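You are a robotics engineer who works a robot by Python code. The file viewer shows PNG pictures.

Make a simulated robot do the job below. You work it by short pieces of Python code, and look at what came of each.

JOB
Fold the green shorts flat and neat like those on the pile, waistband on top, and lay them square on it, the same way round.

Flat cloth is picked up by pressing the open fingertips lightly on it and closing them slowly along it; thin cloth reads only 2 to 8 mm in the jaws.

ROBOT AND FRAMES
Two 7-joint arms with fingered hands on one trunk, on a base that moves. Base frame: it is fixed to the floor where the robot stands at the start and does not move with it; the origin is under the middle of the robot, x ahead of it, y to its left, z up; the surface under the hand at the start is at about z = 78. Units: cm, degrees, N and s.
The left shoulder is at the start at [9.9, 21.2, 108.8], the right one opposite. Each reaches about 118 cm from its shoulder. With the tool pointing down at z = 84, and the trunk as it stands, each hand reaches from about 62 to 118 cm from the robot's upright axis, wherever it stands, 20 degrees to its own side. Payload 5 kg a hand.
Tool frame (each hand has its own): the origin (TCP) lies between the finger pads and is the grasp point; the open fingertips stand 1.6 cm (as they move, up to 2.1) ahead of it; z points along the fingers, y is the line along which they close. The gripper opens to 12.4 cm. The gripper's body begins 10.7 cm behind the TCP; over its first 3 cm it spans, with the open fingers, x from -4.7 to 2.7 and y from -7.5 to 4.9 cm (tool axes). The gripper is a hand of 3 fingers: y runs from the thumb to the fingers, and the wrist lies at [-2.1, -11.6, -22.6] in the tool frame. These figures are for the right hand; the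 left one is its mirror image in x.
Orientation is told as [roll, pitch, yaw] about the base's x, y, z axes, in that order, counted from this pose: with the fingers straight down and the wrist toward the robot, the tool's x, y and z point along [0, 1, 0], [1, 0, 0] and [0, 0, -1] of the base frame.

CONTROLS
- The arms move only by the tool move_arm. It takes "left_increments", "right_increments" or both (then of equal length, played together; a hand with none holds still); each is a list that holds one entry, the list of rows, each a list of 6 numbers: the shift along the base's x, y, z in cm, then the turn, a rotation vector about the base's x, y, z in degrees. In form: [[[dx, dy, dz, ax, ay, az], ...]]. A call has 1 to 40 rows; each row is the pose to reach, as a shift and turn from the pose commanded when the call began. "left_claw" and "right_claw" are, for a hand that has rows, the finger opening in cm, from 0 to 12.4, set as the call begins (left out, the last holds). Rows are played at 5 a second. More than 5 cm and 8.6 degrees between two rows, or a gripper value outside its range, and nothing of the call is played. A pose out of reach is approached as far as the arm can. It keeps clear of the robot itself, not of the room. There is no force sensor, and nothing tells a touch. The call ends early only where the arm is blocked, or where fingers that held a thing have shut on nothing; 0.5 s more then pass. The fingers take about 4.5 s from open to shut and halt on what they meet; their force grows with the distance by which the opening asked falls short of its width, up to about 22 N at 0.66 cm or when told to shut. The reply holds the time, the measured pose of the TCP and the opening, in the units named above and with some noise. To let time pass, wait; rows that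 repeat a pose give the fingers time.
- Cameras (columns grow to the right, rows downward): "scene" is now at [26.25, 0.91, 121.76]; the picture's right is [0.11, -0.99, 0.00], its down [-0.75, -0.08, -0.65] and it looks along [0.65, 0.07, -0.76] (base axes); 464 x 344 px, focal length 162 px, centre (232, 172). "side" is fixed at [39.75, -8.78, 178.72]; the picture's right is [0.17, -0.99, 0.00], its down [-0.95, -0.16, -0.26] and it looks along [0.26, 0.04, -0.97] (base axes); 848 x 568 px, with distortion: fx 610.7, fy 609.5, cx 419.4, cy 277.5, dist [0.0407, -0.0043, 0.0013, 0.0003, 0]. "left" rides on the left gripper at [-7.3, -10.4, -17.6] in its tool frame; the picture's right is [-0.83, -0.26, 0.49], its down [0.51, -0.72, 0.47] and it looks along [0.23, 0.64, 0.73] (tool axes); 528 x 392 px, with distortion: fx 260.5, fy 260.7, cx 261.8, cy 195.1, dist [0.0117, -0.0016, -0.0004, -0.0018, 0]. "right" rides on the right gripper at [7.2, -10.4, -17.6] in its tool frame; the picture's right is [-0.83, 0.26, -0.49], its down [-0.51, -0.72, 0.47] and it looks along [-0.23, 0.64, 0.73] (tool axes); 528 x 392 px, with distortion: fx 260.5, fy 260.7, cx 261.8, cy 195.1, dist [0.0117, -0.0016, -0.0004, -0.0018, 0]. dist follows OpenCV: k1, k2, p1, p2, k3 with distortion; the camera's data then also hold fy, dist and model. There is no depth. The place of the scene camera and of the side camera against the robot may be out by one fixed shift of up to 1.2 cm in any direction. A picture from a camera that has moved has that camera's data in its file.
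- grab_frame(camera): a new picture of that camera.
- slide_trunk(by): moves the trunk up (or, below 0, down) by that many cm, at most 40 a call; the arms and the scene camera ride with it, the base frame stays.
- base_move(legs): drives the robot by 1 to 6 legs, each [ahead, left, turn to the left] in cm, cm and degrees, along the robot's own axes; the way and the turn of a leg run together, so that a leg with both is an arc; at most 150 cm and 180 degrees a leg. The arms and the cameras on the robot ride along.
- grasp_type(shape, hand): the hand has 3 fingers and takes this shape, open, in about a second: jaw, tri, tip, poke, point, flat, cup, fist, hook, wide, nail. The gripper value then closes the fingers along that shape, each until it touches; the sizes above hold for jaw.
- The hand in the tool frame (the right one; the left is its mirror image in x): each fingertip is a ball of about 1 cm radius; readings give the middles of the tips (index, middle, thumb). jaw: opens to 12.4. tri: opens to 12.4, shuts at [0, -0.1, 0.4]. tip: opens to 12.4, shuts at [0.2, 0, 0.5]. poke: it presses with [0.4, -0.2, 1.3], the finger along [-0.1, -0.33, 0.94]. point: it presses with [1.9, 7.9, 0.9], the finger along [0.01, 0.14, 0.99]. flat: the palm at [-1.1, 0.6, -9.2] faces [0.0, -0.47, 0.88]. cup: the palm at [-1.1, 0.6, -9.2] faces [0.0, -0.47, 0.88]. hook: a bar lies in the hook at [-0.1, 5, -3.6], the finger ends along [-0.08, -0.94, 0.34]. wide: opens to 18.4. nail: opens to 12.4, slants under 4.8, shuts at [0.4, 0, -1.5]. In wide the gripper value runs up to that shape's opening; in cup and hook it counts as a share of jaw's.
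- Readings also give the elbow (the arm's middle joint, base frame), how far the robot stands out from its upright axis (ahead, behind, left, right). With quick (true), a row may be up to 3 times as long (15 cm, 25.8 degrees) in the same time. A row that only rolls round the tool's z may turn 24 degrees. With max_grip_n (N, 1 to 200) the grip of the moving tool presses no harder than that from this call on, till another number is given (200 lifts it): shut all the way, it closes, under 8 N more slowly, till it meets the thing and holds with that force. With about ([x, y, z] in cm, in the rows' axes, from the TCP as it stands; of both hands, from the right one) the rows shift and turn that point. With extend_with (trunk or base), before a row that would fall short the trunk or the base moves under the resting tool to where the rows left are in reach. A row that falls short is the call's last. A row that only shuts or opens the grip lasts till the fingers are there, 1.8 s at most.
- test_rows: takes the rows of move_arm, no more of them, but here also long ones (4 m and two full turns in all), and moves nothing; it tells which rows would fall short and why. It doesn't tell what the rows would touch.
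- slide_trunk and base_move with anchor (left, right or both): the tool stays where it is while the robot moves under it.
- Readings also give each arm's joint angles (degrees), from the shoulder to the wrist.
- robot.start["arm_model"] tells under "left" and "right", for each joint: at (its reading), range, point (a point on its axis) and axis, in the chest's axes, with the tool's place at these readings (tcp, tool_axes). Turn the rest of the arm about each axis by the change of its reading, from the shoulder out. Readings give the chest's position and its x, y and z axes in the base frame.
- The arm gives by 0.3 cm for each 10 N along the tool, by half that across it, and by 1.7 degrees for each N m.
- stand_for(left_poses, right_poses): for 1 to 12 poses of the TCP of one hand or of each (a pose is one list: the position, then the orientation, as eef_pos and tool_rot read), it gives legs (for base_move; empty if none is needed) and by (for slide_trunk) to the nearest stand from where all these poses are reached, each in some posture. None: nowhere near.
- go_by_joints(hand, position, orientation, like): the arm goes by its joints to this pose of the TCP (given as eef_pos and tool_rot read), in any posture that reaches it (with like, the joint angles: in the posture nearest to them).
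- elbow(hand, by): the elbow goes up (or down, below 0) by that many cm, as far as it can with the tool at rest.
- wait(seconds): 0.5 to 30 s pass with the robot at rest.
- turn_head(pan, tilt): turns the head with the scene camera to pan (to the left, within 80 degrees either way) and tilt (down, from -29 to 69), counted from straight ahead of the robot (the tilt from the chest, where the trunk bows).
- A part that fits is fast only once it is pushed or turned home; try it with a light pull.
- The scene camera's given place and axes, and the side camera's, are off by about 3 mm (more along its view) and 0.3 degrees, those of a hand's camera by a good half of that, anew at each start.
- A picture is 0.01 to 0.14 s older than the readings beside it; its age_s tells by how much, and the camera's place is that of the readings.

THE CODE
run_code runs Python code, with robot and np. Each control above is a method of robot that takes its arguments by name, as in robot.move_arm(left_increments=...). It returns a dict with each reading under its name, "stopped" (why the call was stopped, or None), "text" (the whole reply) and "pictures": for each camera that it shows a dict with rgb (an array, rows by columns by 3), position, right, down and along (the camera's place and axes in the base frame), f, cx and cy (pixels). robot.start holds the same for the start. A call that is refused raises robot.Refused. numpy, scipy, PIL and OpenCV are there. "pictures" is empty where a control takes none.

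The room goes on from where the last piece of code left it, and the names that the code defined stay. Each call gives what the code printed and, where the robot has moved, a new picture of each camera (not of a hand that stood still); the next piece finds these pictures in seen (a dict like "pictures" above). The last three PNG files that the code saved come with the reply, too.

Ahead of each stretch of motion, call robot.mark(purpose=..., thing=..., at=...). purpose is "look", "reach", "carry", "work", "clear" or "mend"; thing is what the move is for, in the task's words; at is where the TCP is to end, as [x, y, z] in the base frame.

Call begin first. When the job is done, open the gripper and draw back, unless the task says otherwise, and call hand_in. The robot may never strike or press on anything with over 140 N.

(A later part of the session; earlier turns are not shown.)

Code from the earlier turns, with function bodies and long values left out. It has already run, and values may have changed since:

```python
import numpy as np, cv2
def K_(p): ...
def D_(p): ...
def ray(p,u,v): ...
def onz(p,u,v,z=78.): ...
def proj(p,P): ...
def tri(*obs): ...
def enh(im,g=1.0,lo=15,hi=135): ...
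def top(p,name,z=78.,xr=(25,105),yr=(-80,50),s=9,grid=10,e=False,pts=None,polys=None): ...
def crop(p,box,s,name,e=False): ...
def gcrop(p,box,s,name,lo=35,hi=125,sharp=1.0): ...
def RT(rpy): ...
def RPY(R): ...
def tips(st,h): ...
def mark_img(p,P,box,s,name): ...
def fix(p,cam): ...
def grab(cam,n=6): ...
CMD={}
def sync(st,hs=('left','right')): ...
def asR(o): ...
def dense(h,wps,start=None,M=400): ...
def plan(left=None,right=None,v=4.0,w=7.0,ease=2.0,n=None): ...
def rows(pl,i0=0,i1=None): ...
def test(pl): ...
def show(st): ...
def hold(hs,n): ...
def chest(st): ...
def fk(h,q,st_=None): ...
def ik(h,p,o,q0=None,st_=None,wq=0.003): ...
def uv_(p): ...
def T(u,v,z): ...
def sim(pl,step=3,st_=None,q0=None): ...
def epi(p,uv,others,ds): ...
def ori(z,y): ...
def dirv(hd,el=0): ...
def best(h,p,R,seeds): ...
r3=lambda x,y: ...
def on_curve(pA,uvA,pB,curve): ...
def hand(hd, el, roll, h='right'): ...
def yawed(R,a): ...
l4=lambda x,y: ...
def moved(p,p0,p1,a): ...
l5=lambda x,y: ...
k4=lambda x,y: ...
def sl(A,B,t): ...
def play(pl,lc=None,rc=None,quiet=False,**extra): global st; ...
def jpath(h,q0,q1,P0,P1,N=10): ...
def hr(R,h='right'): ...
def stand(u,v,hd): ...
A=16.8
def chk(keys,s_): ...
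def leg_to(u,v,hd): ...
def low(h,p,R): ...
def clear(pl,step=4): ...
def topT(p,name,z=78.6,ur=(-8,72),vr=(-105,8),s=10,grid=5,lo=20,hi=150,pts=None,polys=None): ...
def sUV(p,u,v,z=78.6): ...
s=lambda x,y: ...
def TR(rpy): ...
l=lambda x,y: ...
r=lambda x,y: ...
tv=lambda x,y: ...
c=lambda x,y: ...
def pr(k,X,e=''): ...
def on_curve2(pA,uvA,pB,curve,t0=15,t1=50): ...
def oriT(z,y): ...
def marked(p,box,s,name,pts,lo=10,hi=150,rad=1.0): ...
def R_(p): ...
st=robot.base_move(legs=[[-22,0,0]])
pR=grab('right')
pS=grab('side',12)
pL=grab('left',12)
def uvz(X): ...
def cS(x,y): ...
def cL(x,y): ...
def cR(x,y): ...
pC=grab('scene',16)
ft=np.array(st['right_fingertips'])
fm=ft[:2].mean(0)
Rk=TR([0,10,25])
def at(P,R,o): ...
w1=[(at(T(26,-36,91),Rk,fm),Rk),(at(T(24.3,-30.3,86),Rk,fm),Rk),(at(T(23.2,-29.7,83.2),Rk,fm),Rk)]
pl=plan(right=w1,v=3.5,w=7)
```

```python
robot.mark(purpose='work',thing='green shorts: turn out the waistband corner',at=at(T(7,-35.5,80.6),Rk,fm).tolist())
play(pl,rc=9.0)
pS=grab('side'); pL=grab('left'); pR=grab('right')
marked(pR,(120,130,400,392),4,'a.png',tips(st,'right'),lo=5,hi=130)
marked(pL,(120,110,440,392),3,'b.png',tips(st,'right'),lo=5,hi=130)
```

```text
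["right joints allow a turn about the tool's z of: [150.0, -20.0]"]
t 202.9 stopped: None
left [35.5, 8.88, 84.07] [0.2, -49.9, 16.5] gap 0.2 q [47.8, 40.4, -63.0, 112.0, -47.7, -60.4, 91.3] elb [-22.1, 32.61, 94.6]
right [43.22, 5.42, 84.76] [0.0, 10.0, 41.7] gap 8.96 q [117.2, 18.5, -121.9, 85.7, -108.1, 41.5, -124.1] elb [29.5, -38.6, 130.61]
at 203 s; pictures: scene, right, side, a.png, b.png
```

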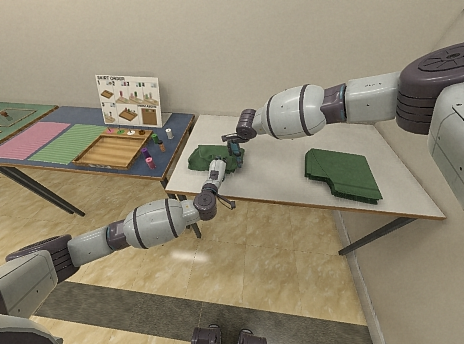

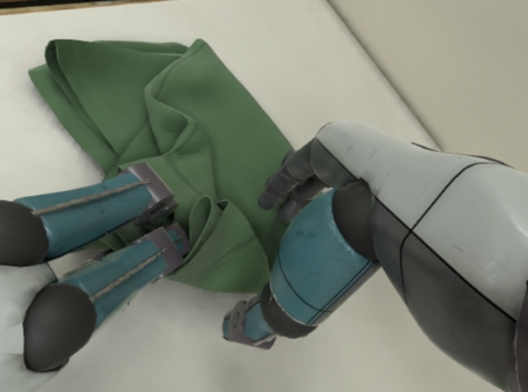

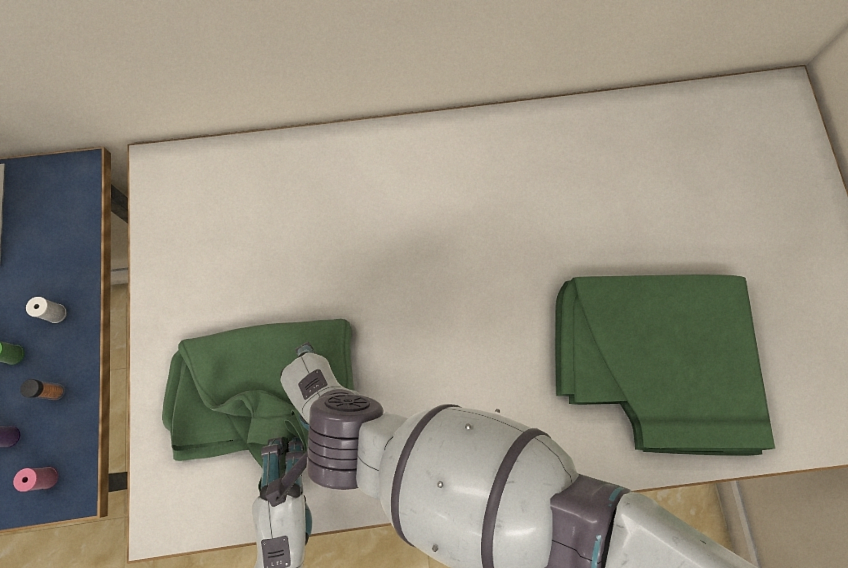

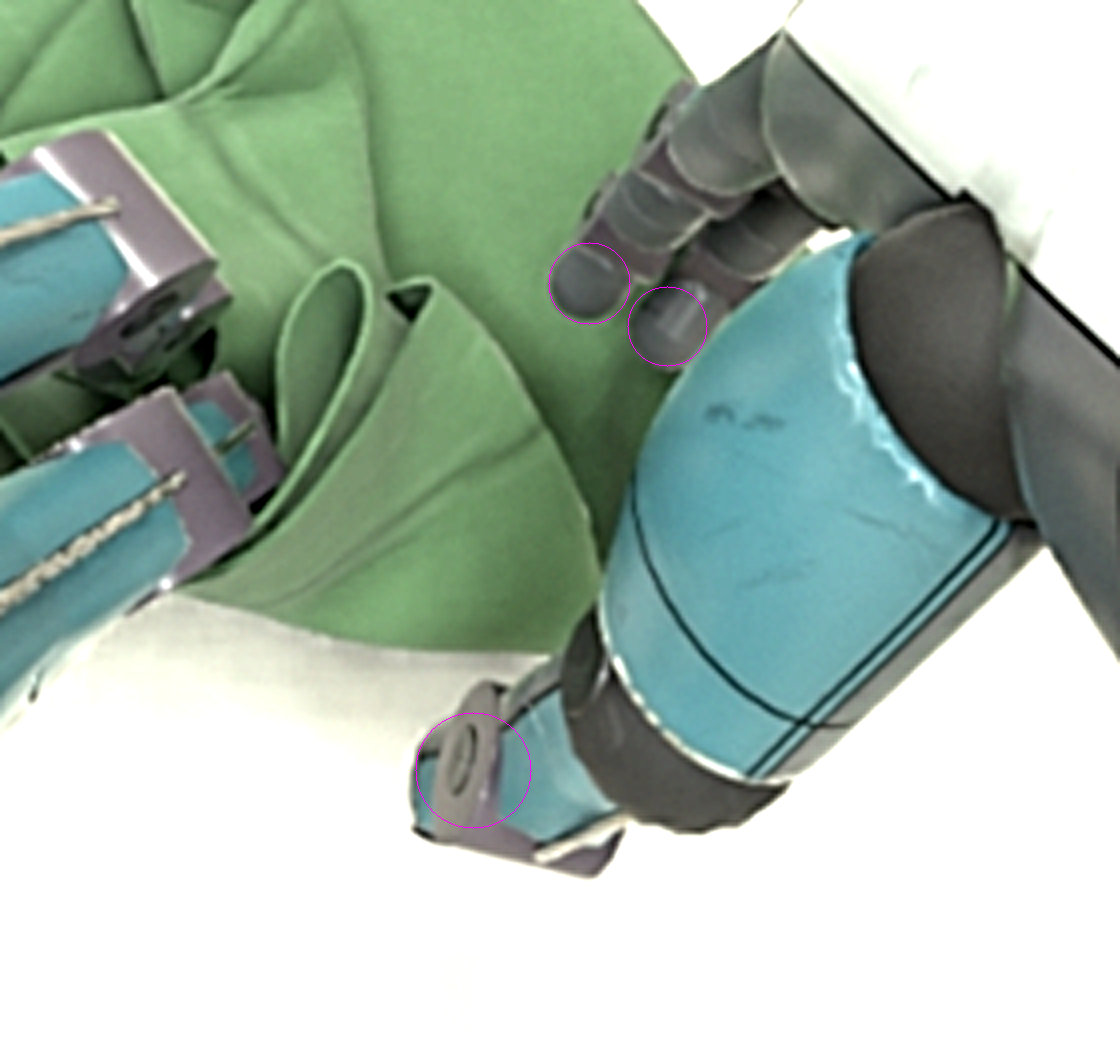

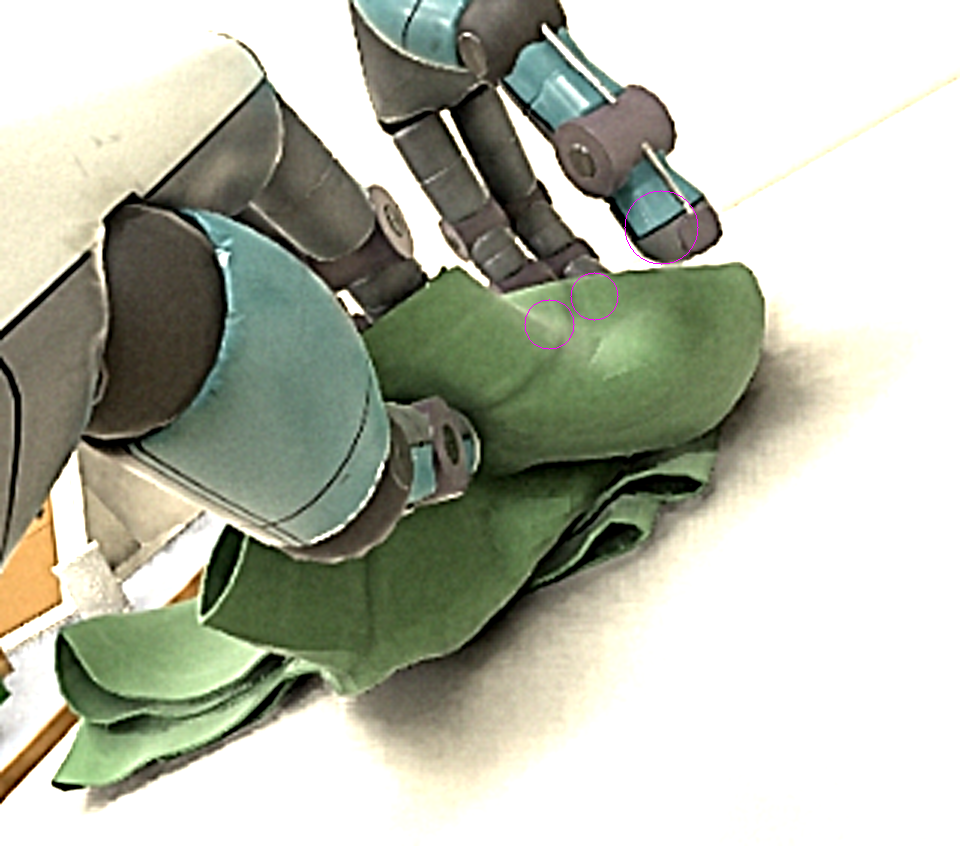

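```python
pl=plan(right=[(at(T(19,-30.8,82.3),Rk,fm),Rk),(at(T(15.5,-32.6,82.0),Rk,fm),Rk),(at(T(13.3,-33.6,81.7),Rk,fm),Rk)],v=1.5,w=7)
play(pl)
pS=grab('side'); pL=grab('left'); pR=grab('right')
marked(pR,(60,20,400,392),3,'a.png',tips(st,'right'),lo=5,hi=130)
marked(pL,(120,110,440,392),3,'b.png',tips(st,'right'),lo=5,hi=130)
topT(pS,'c.png',z=80,ur=(-5,45),vr=(-45,2),s=16)
```

```text
["right joints allow a turn about the tool's z of: [320.0, -20.0]"]
t 205.3 stopped: None
left [35.49, 8.9, 84.04] [0.2, -49.9, 16.5] gap 0.2 q [47.7, 40.4, -63.1, 111.9, -47.8, -60.3, 91.4] elb [-22.1, 32.6, 94.69]
right [34.86, -1.15, 83.16] [-0.1, 9.9, 41.7] gap 9.0 q [117.7, 26.4, -123.9, 103.4, -123.4, 44.9, -108.9] elb [29.3, -45.28, 130.81]
at 205 s; pictures: scene, right, side, a.png, b.png, c.png
```

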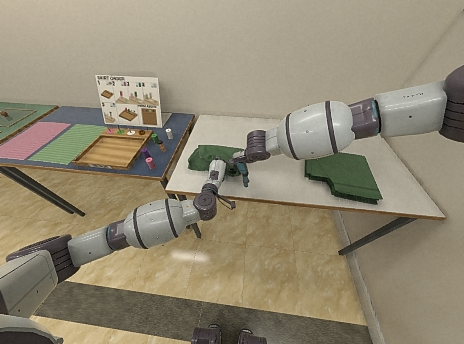

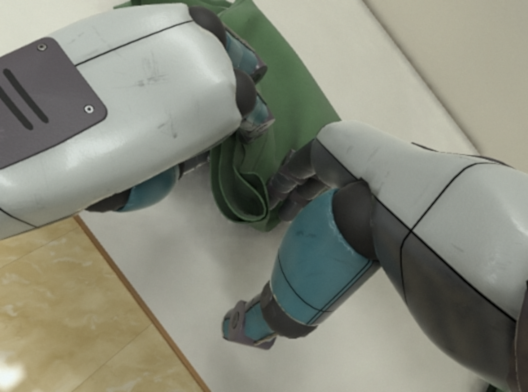

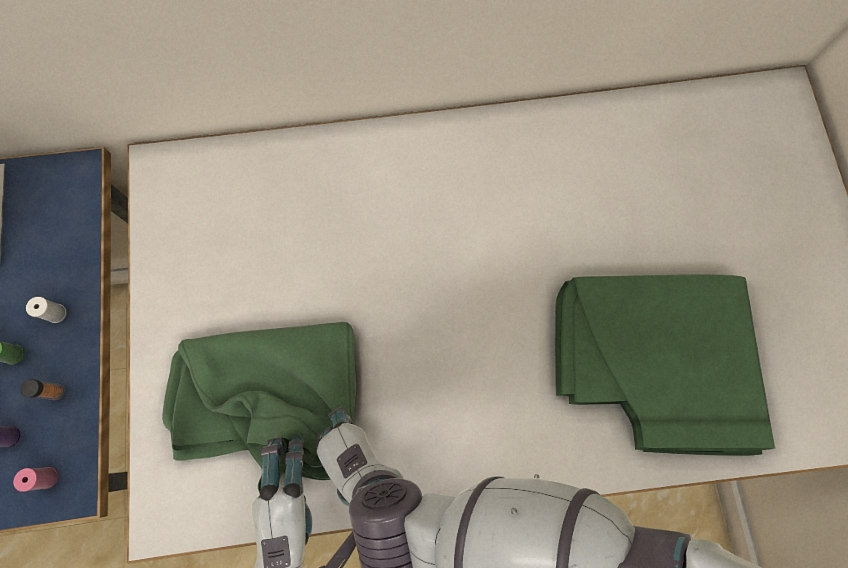

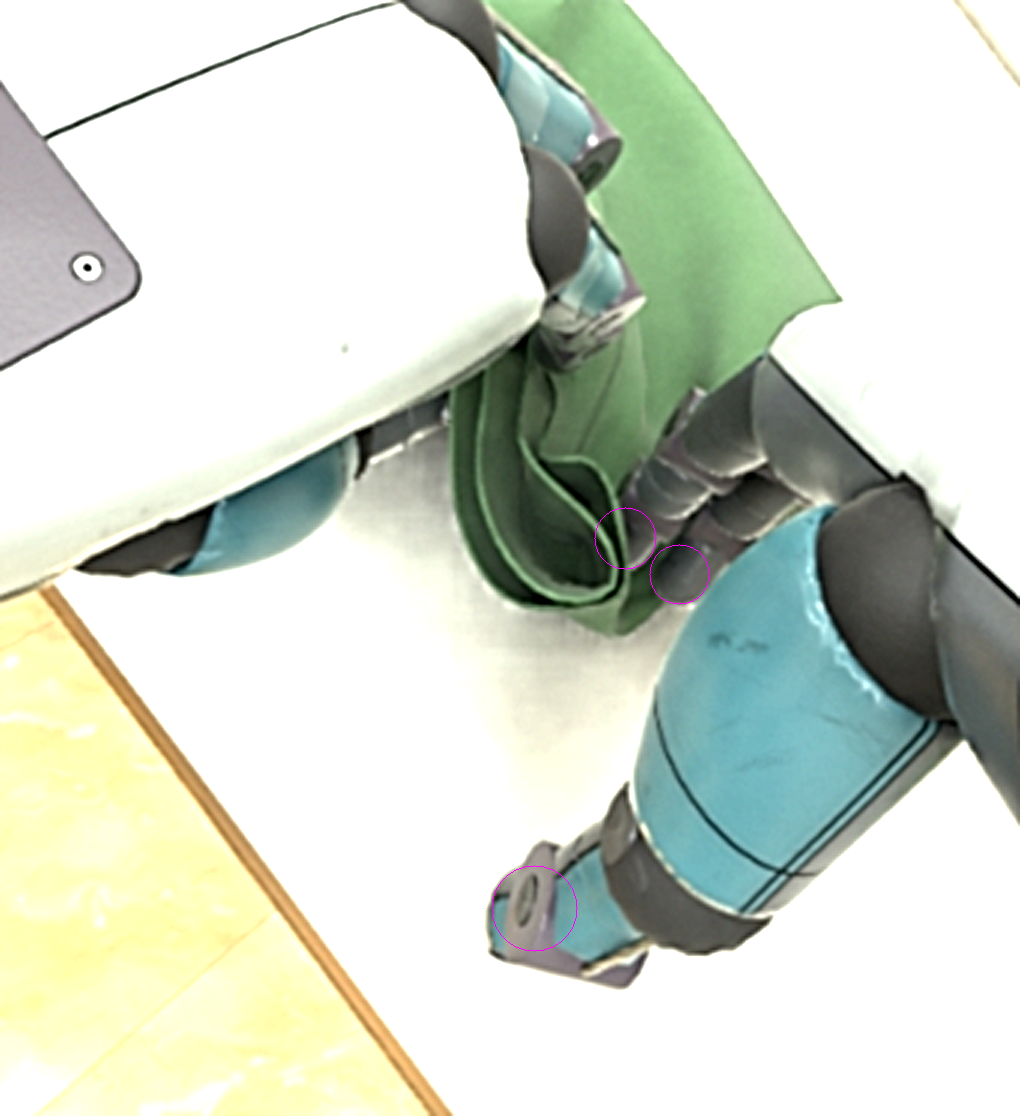

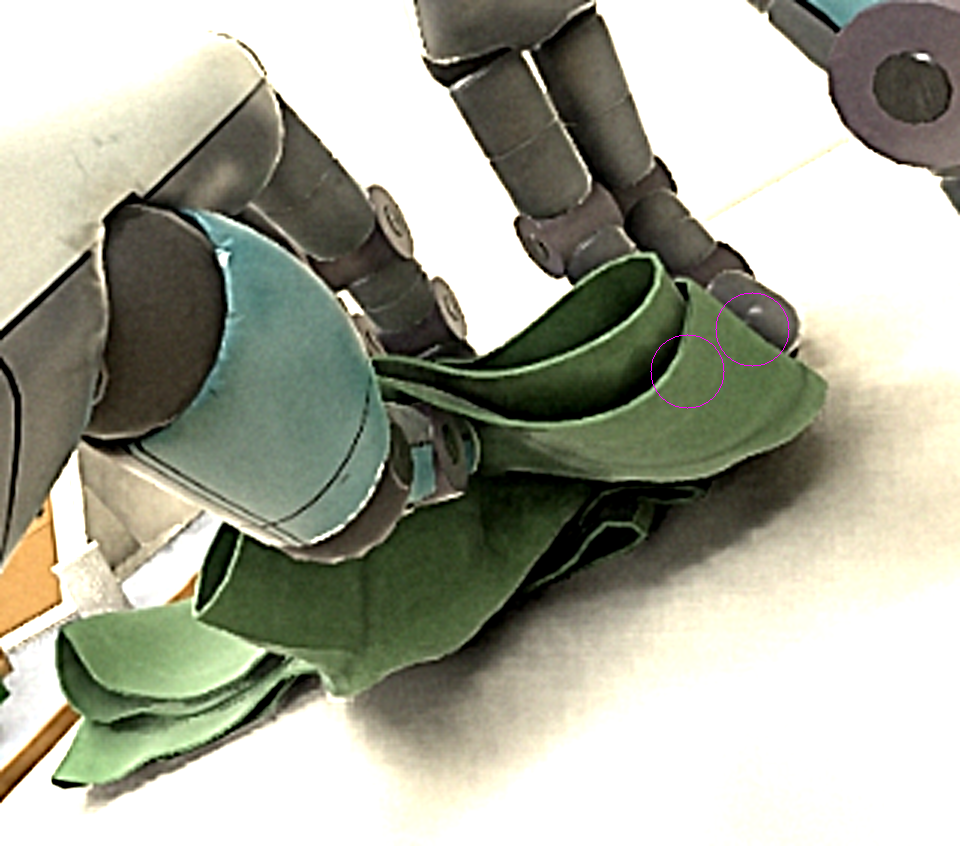

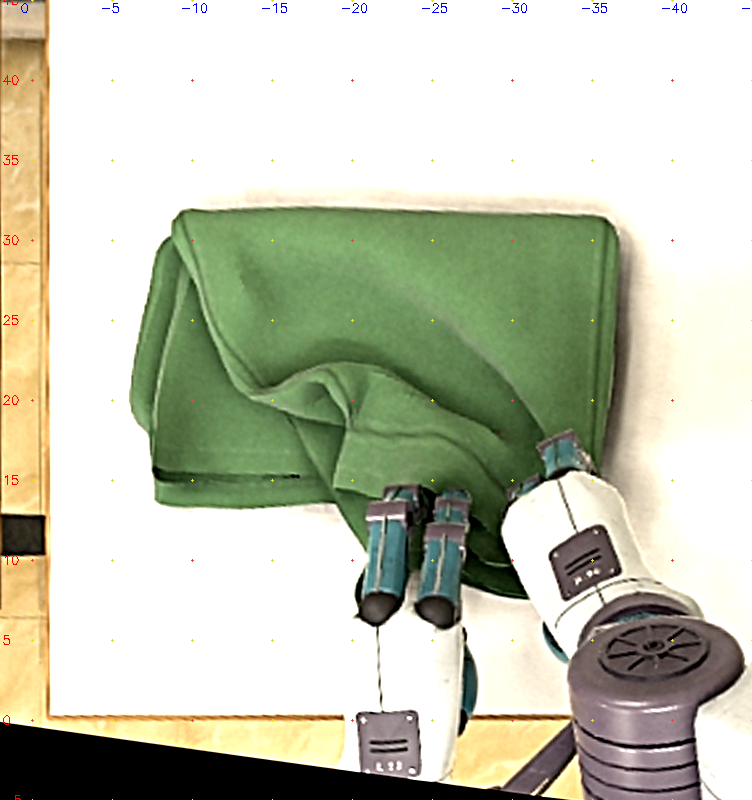

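```python
Rl50=CMD['left'][1]
pl=plan(right=[(at(T(11,-33.8,81.0),Rk,fm),Rk),(at(T(9,-35.2,80.5),Rk,fm),Rk),(at(T(7.5,-37.8,80.6),Rk,fm),Rk),(at(T(7,-42,85),Rk,fm),Rk),(at(T(14,-47,92),Rk,fm),Rk)],
        left=[(T(11.7,-26,83.2),Rl50),(T(11.5,-26,82.5),Rl50),(T(11.4,-26,82.2),Rl50),(T(11.4,-26,82.2),Rl50),(T(11.4,-26,82.2),Rl50)],v=1.8,w=7)
test(pl)
play(pl)
pS=grab('side'); pL=grab('left'); pR=grab('right')
gcrop(pR,(0,60,300,392),3,'a.png',lo=5,hi=130)
gcrop(pL,(120,110,440,392),3,'b.png',lo=5,hi=130)
topT(pS,'c.png',z=80,ur=(-5,45),vr=(-45,2),s=18)
```

```text
17 rows: every row is in reach
left fingertips at the last pose, as now bent (base frame): [[36.3, 8.1, 82.7], [35.5, 10.6, 82.6], [34.7, 8.7, 81.5]]
right fingertips at the last pose, as now bent (base frame): [[42.9, -9.7, 92.0], [44.5, -11.4, 92.0], [35.3, -17.5, 94.1]]
["left joints allow a turn about the tool's z of: [130.0, -180.0]", "right joints allow a turn about the tool's z of: [330.0, -20.0]"]
t 209.1 stopped: None
left [35.0, 8.77, 82.19] [0.2, -49.9, 16.5] gap 0.2 q [46.4, 40.0, -63.2, 110.7, -50.0, -59.8, 92.9] elb [-22.7, 32.11, 93.9]
right [39.4, -13.78, 93.53] [0.0, 10.1, 41.8] gap 9.0 q [128.1, 43.3, -123.9, 110.7, -110.7, 45.4, -127.5] elb [25.11, -59.2, 136.61]
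at 209 s; pictures: scene, right, left, side, a.png, b.png, c.png
```

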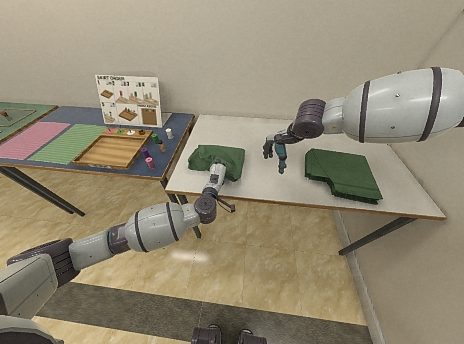

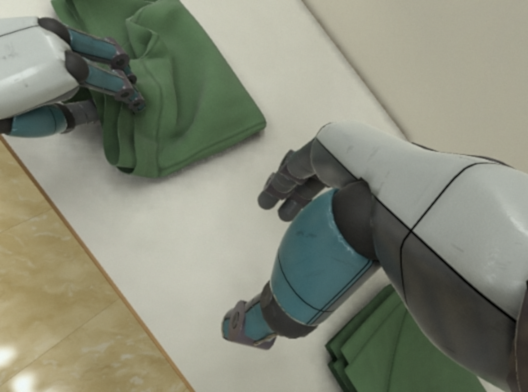

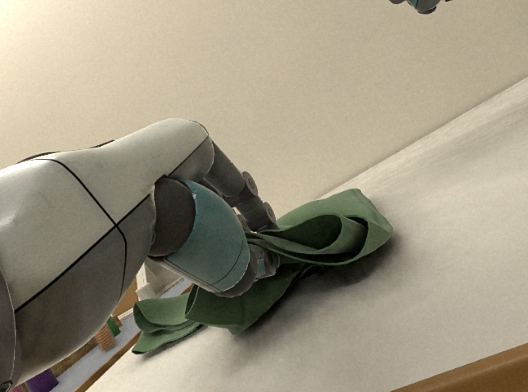

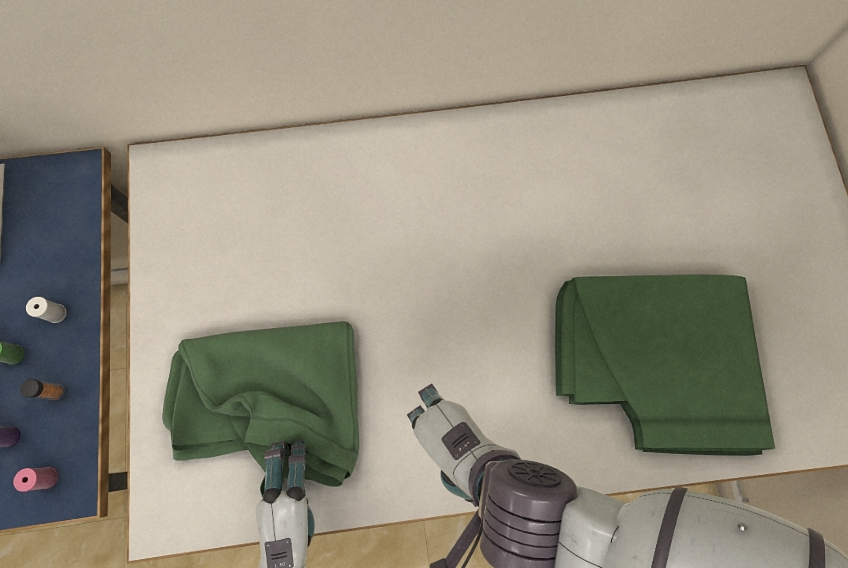

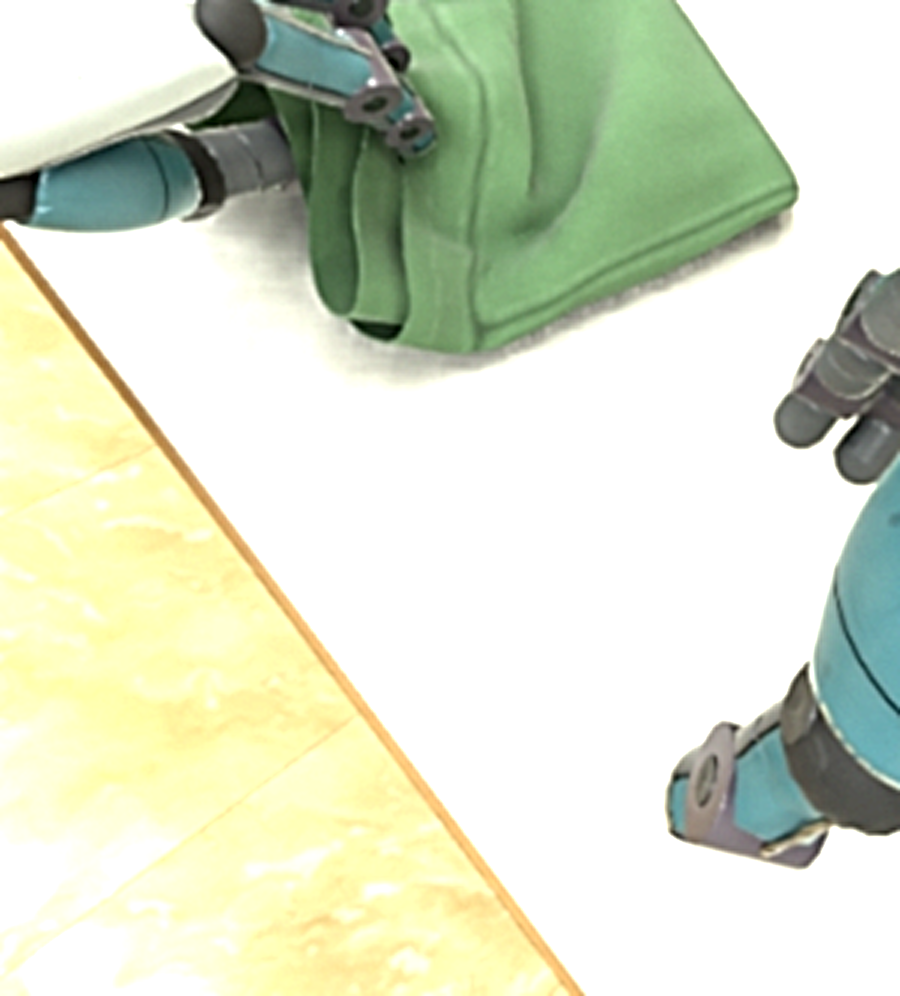

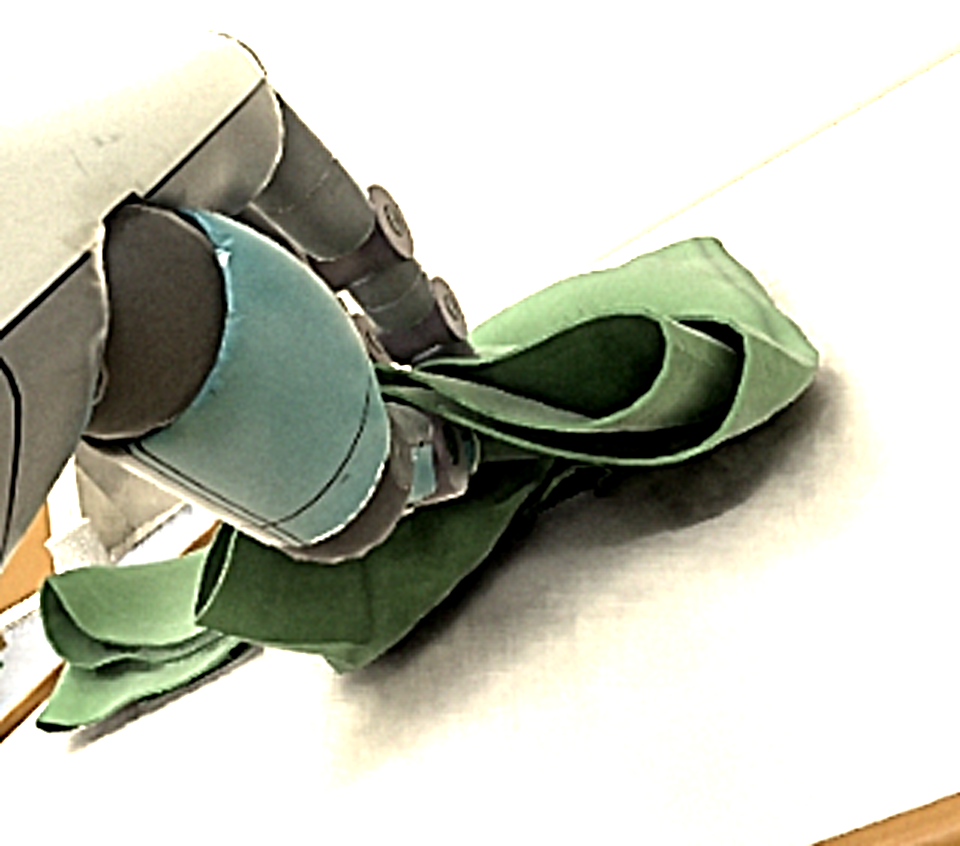

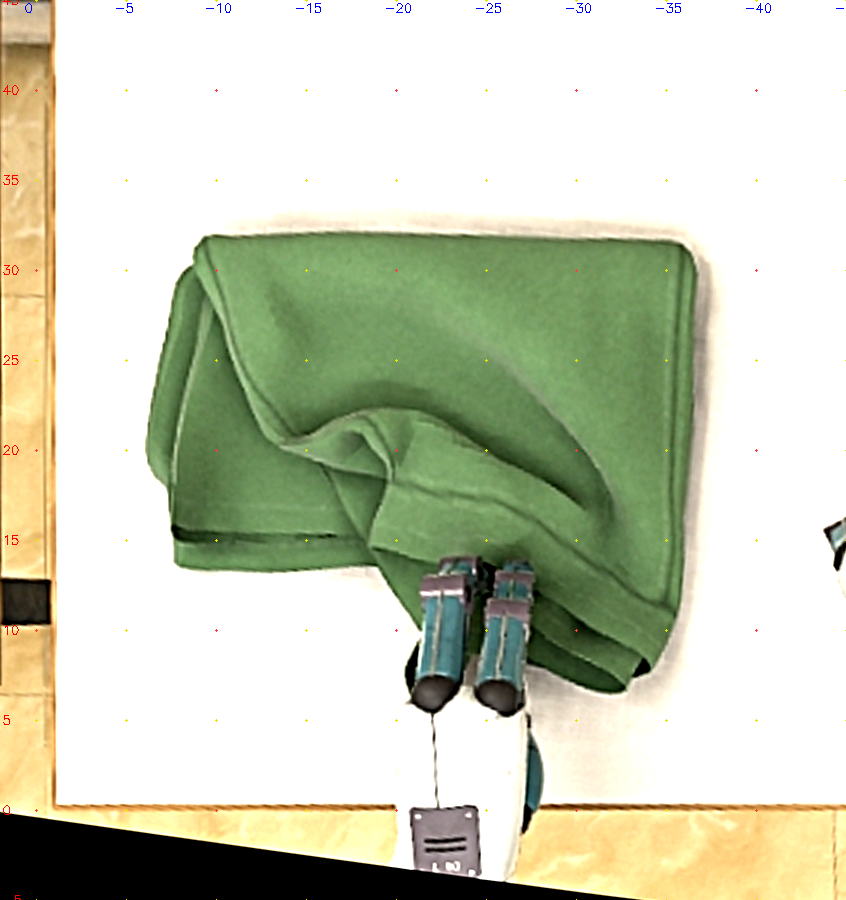

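```python
for nm,o in [('corner low',(186.2,316.2)),('corner top',(197.8,285.5)),('seam side',(234.5,333.5))]:
    print(nm,[uvz(onz(pL,*o,z=z)) for z in (78.3,79,80,81)])
robot.mark(purpose='clear',thing='waistband of the green shorts',at=T(2,-20,90).tolist())
pl=plan(left=[(T(10.9,-25.8,82.3),Rl50)],n=5)
play(pl,lc=3.5,quiet=True)
print(st['left_finger_gap'])
pl=plan(left=[(T(7,-25.6,82.4),Rl50),(T(3.5,-25,83.2),TR([0,-47,0])),(T(2,-22,88),TR([0,-36,0]))],v=2.2,w=7)
test(pl)
play(pl,lc=5)
pS=grab('side'); pL=grab('left'); pR=grab('right')
gcrop(pR,(0,0,300,260),3,'a.png',lo=5,hi=130)
gcrop(pL,(120,110,440,392),3,'b.png',lo=5,hi=130)
topT(pS,'c.png',z=80,ur=(-5,45),vr=(-45,2),s=18)
```

```text
corner low [[19.5, -10.1, 78.3], [16.8, -12.3, 79.0], [13.0, -15.4, 80.0], [9.2, -18.5, 81.0]]
corner top [[35.2, -3.0, 78.3], [31.0, -5.8, 79.0], [25.1, -9.9, 80.0], [19.1, -14.0, 81.0]]
seam side [[8.7, -21.7, 78.3], [7.1, -22.8, 79.0], [4.7, -24.3, 80.0], [2.3, -25.8, 81.0]]
["left joints allow a turn about the tool's z of: [130.0, -180.0]"]
3.48
9 rows: every row is in reach
left fingertips at the last pose, as now bent (base frame): [[27.4, 9.8, 89.2], [26.8, 12.1, 89.2], [22.8, 9.3, 86.1]]
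["left joints allow a turn about the tool's z of: [310.0, -130.0]"]
t 213.0 stopped: None
left [24.81, 9.87, 88.01] [-0.1, -36.1, 16.9] gap 4.84 q [45.9, 51.2, -60.8, 131.2, -26.7, -69.6, 80.2] elb [-27.4, 38.11, 99.6]
right [39.4, -13.8, 93.48] [-0.1, 10.0, 41.7] gap 9.0 q [128.0, 43.3, -123.9, 110.8, -110.9, 45.4, -127.4] elb [25.11, -59.2, 136.48]
at 213 s; pictures: scene, left, side, a.png, b.png, c.png
```

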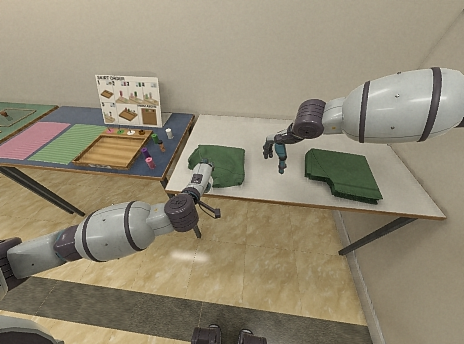

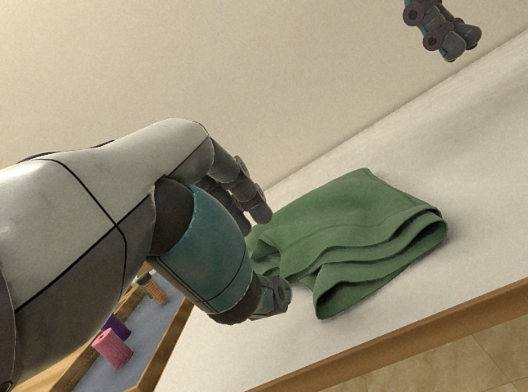

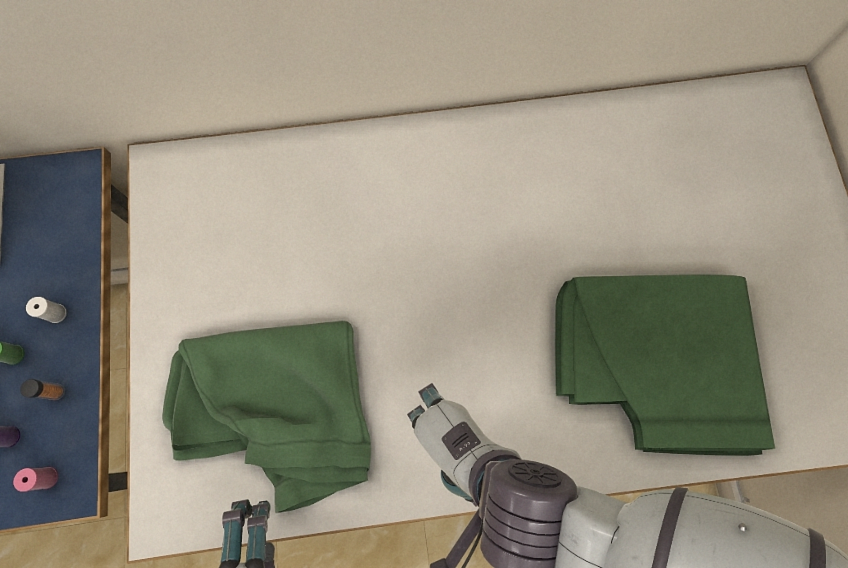

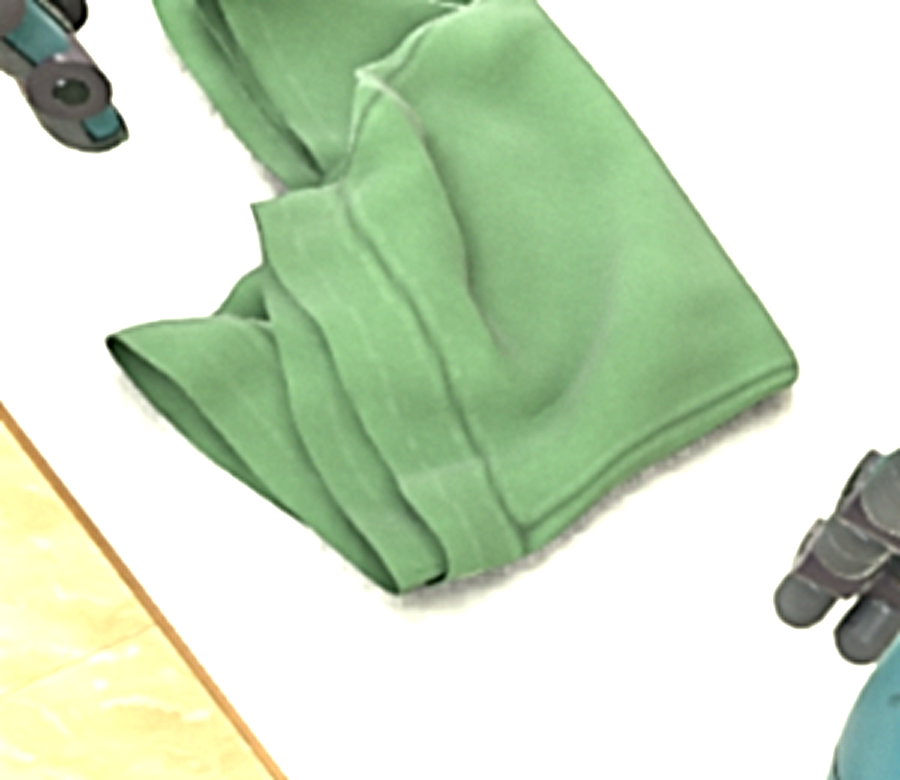

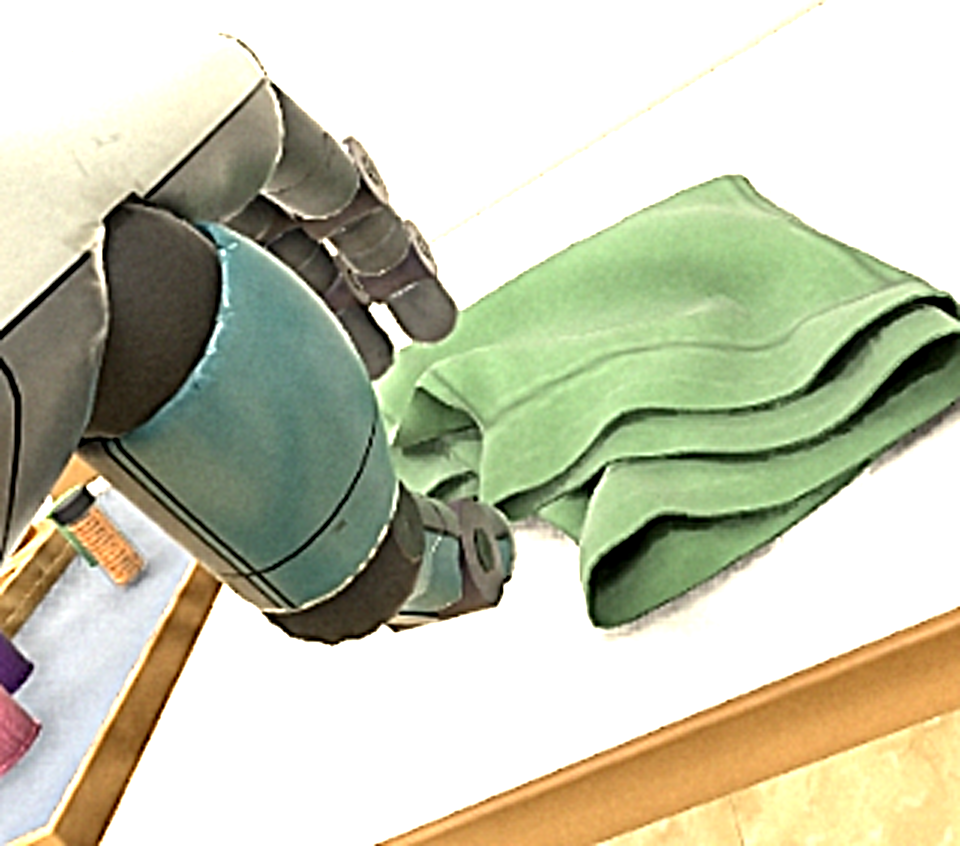

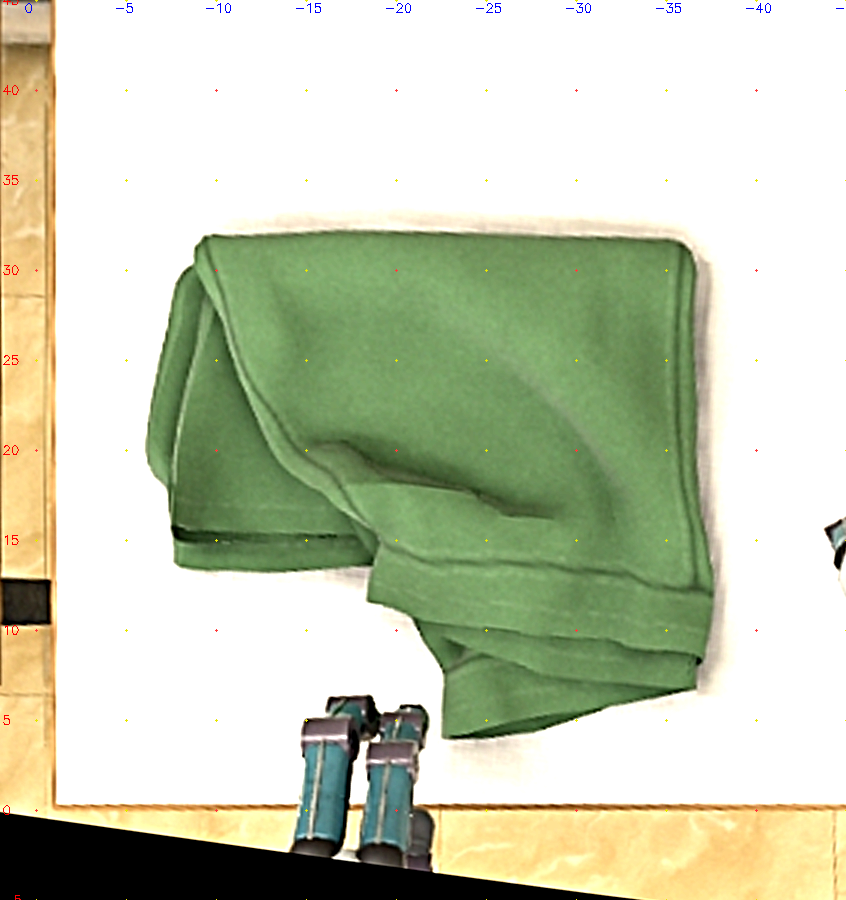

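```python
def px_from_top(p,u,v,z): return (p,)+tuple(proj(p,T(u,v,z))[0])
def cL(x,y): return (pL,120+x/3-.5,110+y/3-.5)
def cR(x,y): return (pR,x/3-.5,y/3-.5)
def cT(x,y): return px_from_top(pS,45-y/18,2-x/18,80)
for nm,ob in [('ruck L',[cR(360,73),cL(418,378)]),
              ('upper corner',[cR(254,205),cL(480,500),cT(368,602)]),
              ('upper seam L',[cR(342,185),cL(483,425),cT(380,543)]),
              ('lower corner',[cR(107,342),cL(598,627),cT(443,738)]),
              ('lower arch',[cR(268,320),cL(607,465)]),
              ('upper R seam',[cR(525,530),cT(697,588)]),
              ('upper R edge',[cR(445,575),cT(702,655)]),
              ('inner R edge',[cR(400,592),cT(696,688)]),
              ('ruck mid',[cR(470,298),cT(478,496)]),
              ('fold R',[cR(795,375),cL(738,180),cT(690,250)]),
              ]:
    X,e=tri(*ob); print(nm,uvz(X),e)
pS=grab('side',14); gcrop(pS,(150,305,390,525),5,'a.png',lo=30,hi=125)
pC=grab('scene',16); gcrop(pC,(180,135,255,195),14,'c.png',lo=10,hi=130)
```

```text
ruck L [17.3, -16.9, 83.8] [0.23, 0.23]
upper corner [11.6, -18.3, 79.7] [0.07, 0.07, 0.1]
upper seam L [14.8, -19.3, 81.1] [0.04, 0.1, 0.11]
lower corner [3.9, -22.0, 78.5] [0.34, 0.18, 0.3]
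lower arch [8.8, -24.0, 80.3] [0.16, 0.16]
upper R seam [12.3, -36.6, 80.2] [0.18, 0.18]
upper R edge [8.4, -36.8, 80.3] [0.32, 0.32]
inner R edge [6.6, -36.5, 80.4] [0.27, 0.27]
ruck mid [17.7, -24.4, 78.6] [0.22, 0.22]
fold R [31.1, -36.1, 79.5] [0.27, 0.09, 0.19]
at 213 s; pictures: a.png, c.png
```

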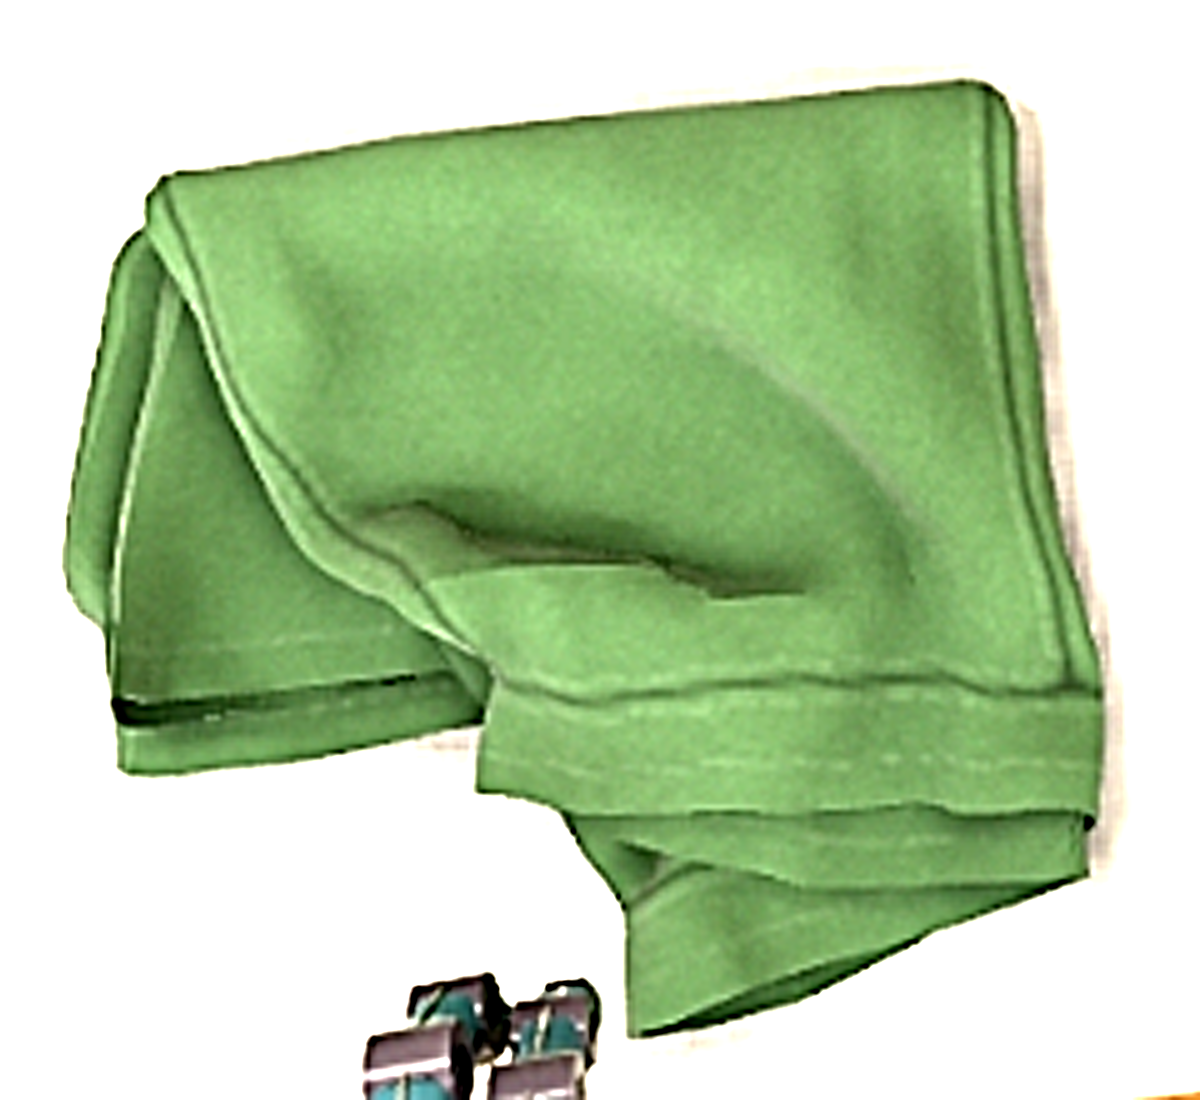

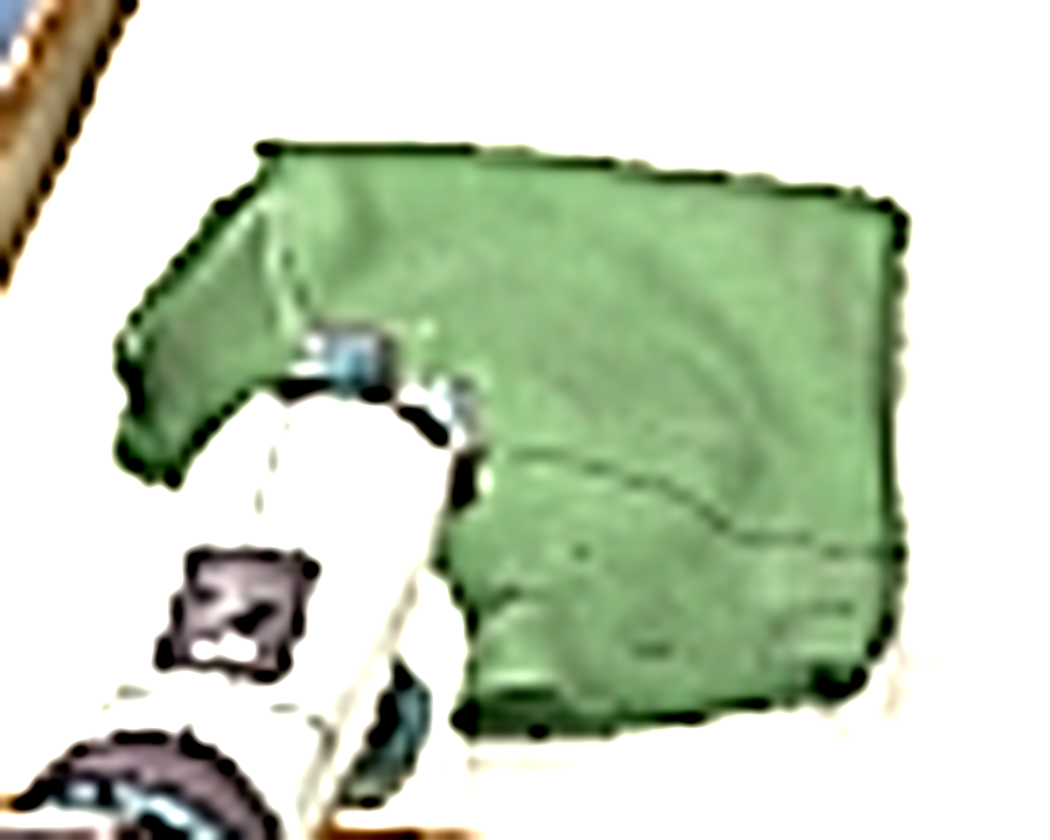

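```python
print(uv_(np.r_[st['robot x, y, heading'][:2],0]),st['robot x, y, heading'])
PA=-6.1
def PP(a,b,z):   # pile frame: a along its axis from the fold's extreme (negative = toward the robot), b to the left of its right edge
    c_,s_=np.cos(np.radians(PA)),np.sin(np.radians(PA))
    return T(30.55+a*c_-b*s_,-100.35+a*s_+b*c_,z)
qL=st['left_joint angles']; qR=st['right_joint angles']; qN=[60,35,-45,100,25,-80,50]
keys=[('pinchL','left',T(29.8,-14.5,80),TR([-5,8,-5]),[qL,qN]),('pinchR','right',T(29.8,-32.5,80),TR([5,8,5]),[qR,qN]),
      ('upL','left',T(14,-22,106),TR([-8,0,0]),[qL,qN]),('upR','right',T(14,-40,106),TR([8,0,0]),[qR,qN])]
chk(keys,st)
keys2=[('hangL','left',PP(-29,22,107),TR([-8,0,PA]),[qL,qN]),('hangR','right',PP(-29,4,107),TR([8,0,PA]),[qR,qN]),
       ('midL','left',PP(-14,22,96),TR([-8,10,PA]),[qL,qN]),('midR','right',PP(-14,4,96),TR([8,10,PA]),[qR,qN]),
       ('endL','left',PP(-2.5,22,84),TR([-8,20,PA]),[qL,qN]),('endR','right',PP(-2.5,4,84),TR([8,20,PA]),[qR,qN])]
for b in [(-58,-55,A-15),(-58,-65,A-10),(-60,-72,A-6),(-55,-60,A-20)]:
    print(b); chk(keys2,stand(*b))
```

```text
[-59.84575527 -36.33340165] [-30.19, -21.68, 17.1]
   pinchL [72, 28, -44, 68, 43, -66, 21] e(v5 z102) | [71, 28, -43, 68, 43, -66, 21] e(v5 z102)
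   pinchR [104, 14, -109, 63, -112, 45, -120] e(v-66 z121) | [78, 11, -57, 63, 35, -67, 40] e(v-64 z103)
   upL [82, 45, -51, 113, 48, -85, 57] e(v16 z112) | [79, 43, -48, 113, 47, -87, 55] e(v16 z110)
   upR [124, 39, -105, 112, -121, 64, -95] e(v-85 z136) | [84, 33, -55, 112, 42, -91, 63] e(v-81 z111)
(-58, -55, 1.8000000000000007)
   hangL [96, 30, -71, 121, 44, -100, 90] e(v-27 z117) | [95, 30, -70, 121, 44, -100, 89] e(v-27 z117)
   hangR [125, 64, -104, 120, -113, 56, -121] e(v-123 z133) | [73, 54, -40, 120, 57, -82, 44] e(v-120 z112)
   midL [81, 22, -56, 92, 39, -91, 65] e(v-32 z107) | [81, 22, -56, 92, 39, -91, 65] e(v-32 z107)
   midR [116, 44, -107, 88, -99, 50, -137] e(v-116 z130) | [77, 36, -45, 88, 53, -81, 29] e(v-111 z107)
   endL [81, 8, -45, 54, 35, -80, 42] e(v-43 z106) | [82, 9, -49, 54, 39, -79, 44] e(v-43 z106)
   endR [102, 22, -97, 43, -86, 57, -164] e(v-103 z120) | [84, 15, -42, 43, 48, -76, 9] e(v-98 z109)
(-58, -65, 6.800000000000001)
   hangL [93, 37, -68, 127, 46, -97, 84] e(v-26 z116) | [91, 36, -66, 127, 45, -98, 83] e(v-27 z115)
   hangR [125, 62, -103, 128, -120, 62, -106] e(v-131 z133) | [75, 53, -45, 128, 53, -87, 57] e(v-128 z112)
   midL [80, 27, -56, 97, 42, -89, 61] e(v-33 z107) | [80, 27, -55, 97, 42, -90, 60] e(v-34 z106)
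   midR [117, 45, -108, 96, -107, 53, -122] e(v-124 z131) | [76, 38, -47, 96, 50, -84, 41] e(v-120 z107)
   endL [79, 11, -45, 60, 38, -81, 38] e(v-46 z104) | [80, 12, -49, 60, 41, -80, 40] e(v-45 z105)
   endR [105, 27, -102, 57, -90, 54, -148] e(v-113 z122) | [80, 20, -44, 57, 47, -78, 22] e(v-108 z106)
(-60, -72, 10.8)
   hangL [89, 40, -63, 126, 47, -94, 76] e(v-27 z115) | [87, 39, -60, 126, 46, -95, 74] e(v-28 z113)
   hangR [125, 57, -104, 128, -122, 66, -98] e(v-135 z134) | [78, 50, -48, 128, 49, -91, 64] e(v-132 z112)
   midL [80, 28, -54, 95, 44, -87, 54] e(v-36 z107) | [79, 27, -53, 95, 44, -88, 54] e(v-36 z106)
   midR [117, 43, -108, 97, -109, 55, -115] e(v-128 z131) | [76, 36, -48, 97, 48, -85, 47] e(v-124 z107)
   endL [80, 10, -44, 56, 39, -80, 32] e(v-50 z105) | [81, 12, -48, 56, 42, -79, 33] e(v-49 z106)
   endR [105, 26, -103, 58, -92, 54, -142] e(v-116 z122) | [79, 19, -45, 58, 46, -79, 27] e(v-112 z106)
(-55, -60, -3.1999999999999993)
   hangL [96, 43, -71, 132, 47, -101, 95] e(v-27 z119) | [94, 42, -70, 132, 46, -102, 94] e(v-27 z118)
   hangR [125, 56, -104, 124, -116, 58, -113] e(v-127 z134) | [77, 47, -47, 124, 55, -85, 50] e(v-124 z111)
   midL [79, 36, -56, 104, 43, -91, 70] e(v-30 z108) | [78, 35, -55, 104, 42, -92, 69] e(v-31 z107)
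   midR [117, 37, -107, 93, -103, 51, -129] e(v-121 z131) | [78, 31, -50, 93, 51, -83, 35] e(v-115 z107)
   endL [75, 22, -46, 72, 40, -84, 49] e(v-40 z103) | [75, 23, -47, 72, 41, -83, 49] e(v-40 z103)
   endR [103, 17, -100, 51, -89, 56, -156] e(v-108 z121) | [82, 11, -47, 51, 47, -77, 16] e(v-103 z107)
at 213 s; pictures: none, as the robot has not moved
```

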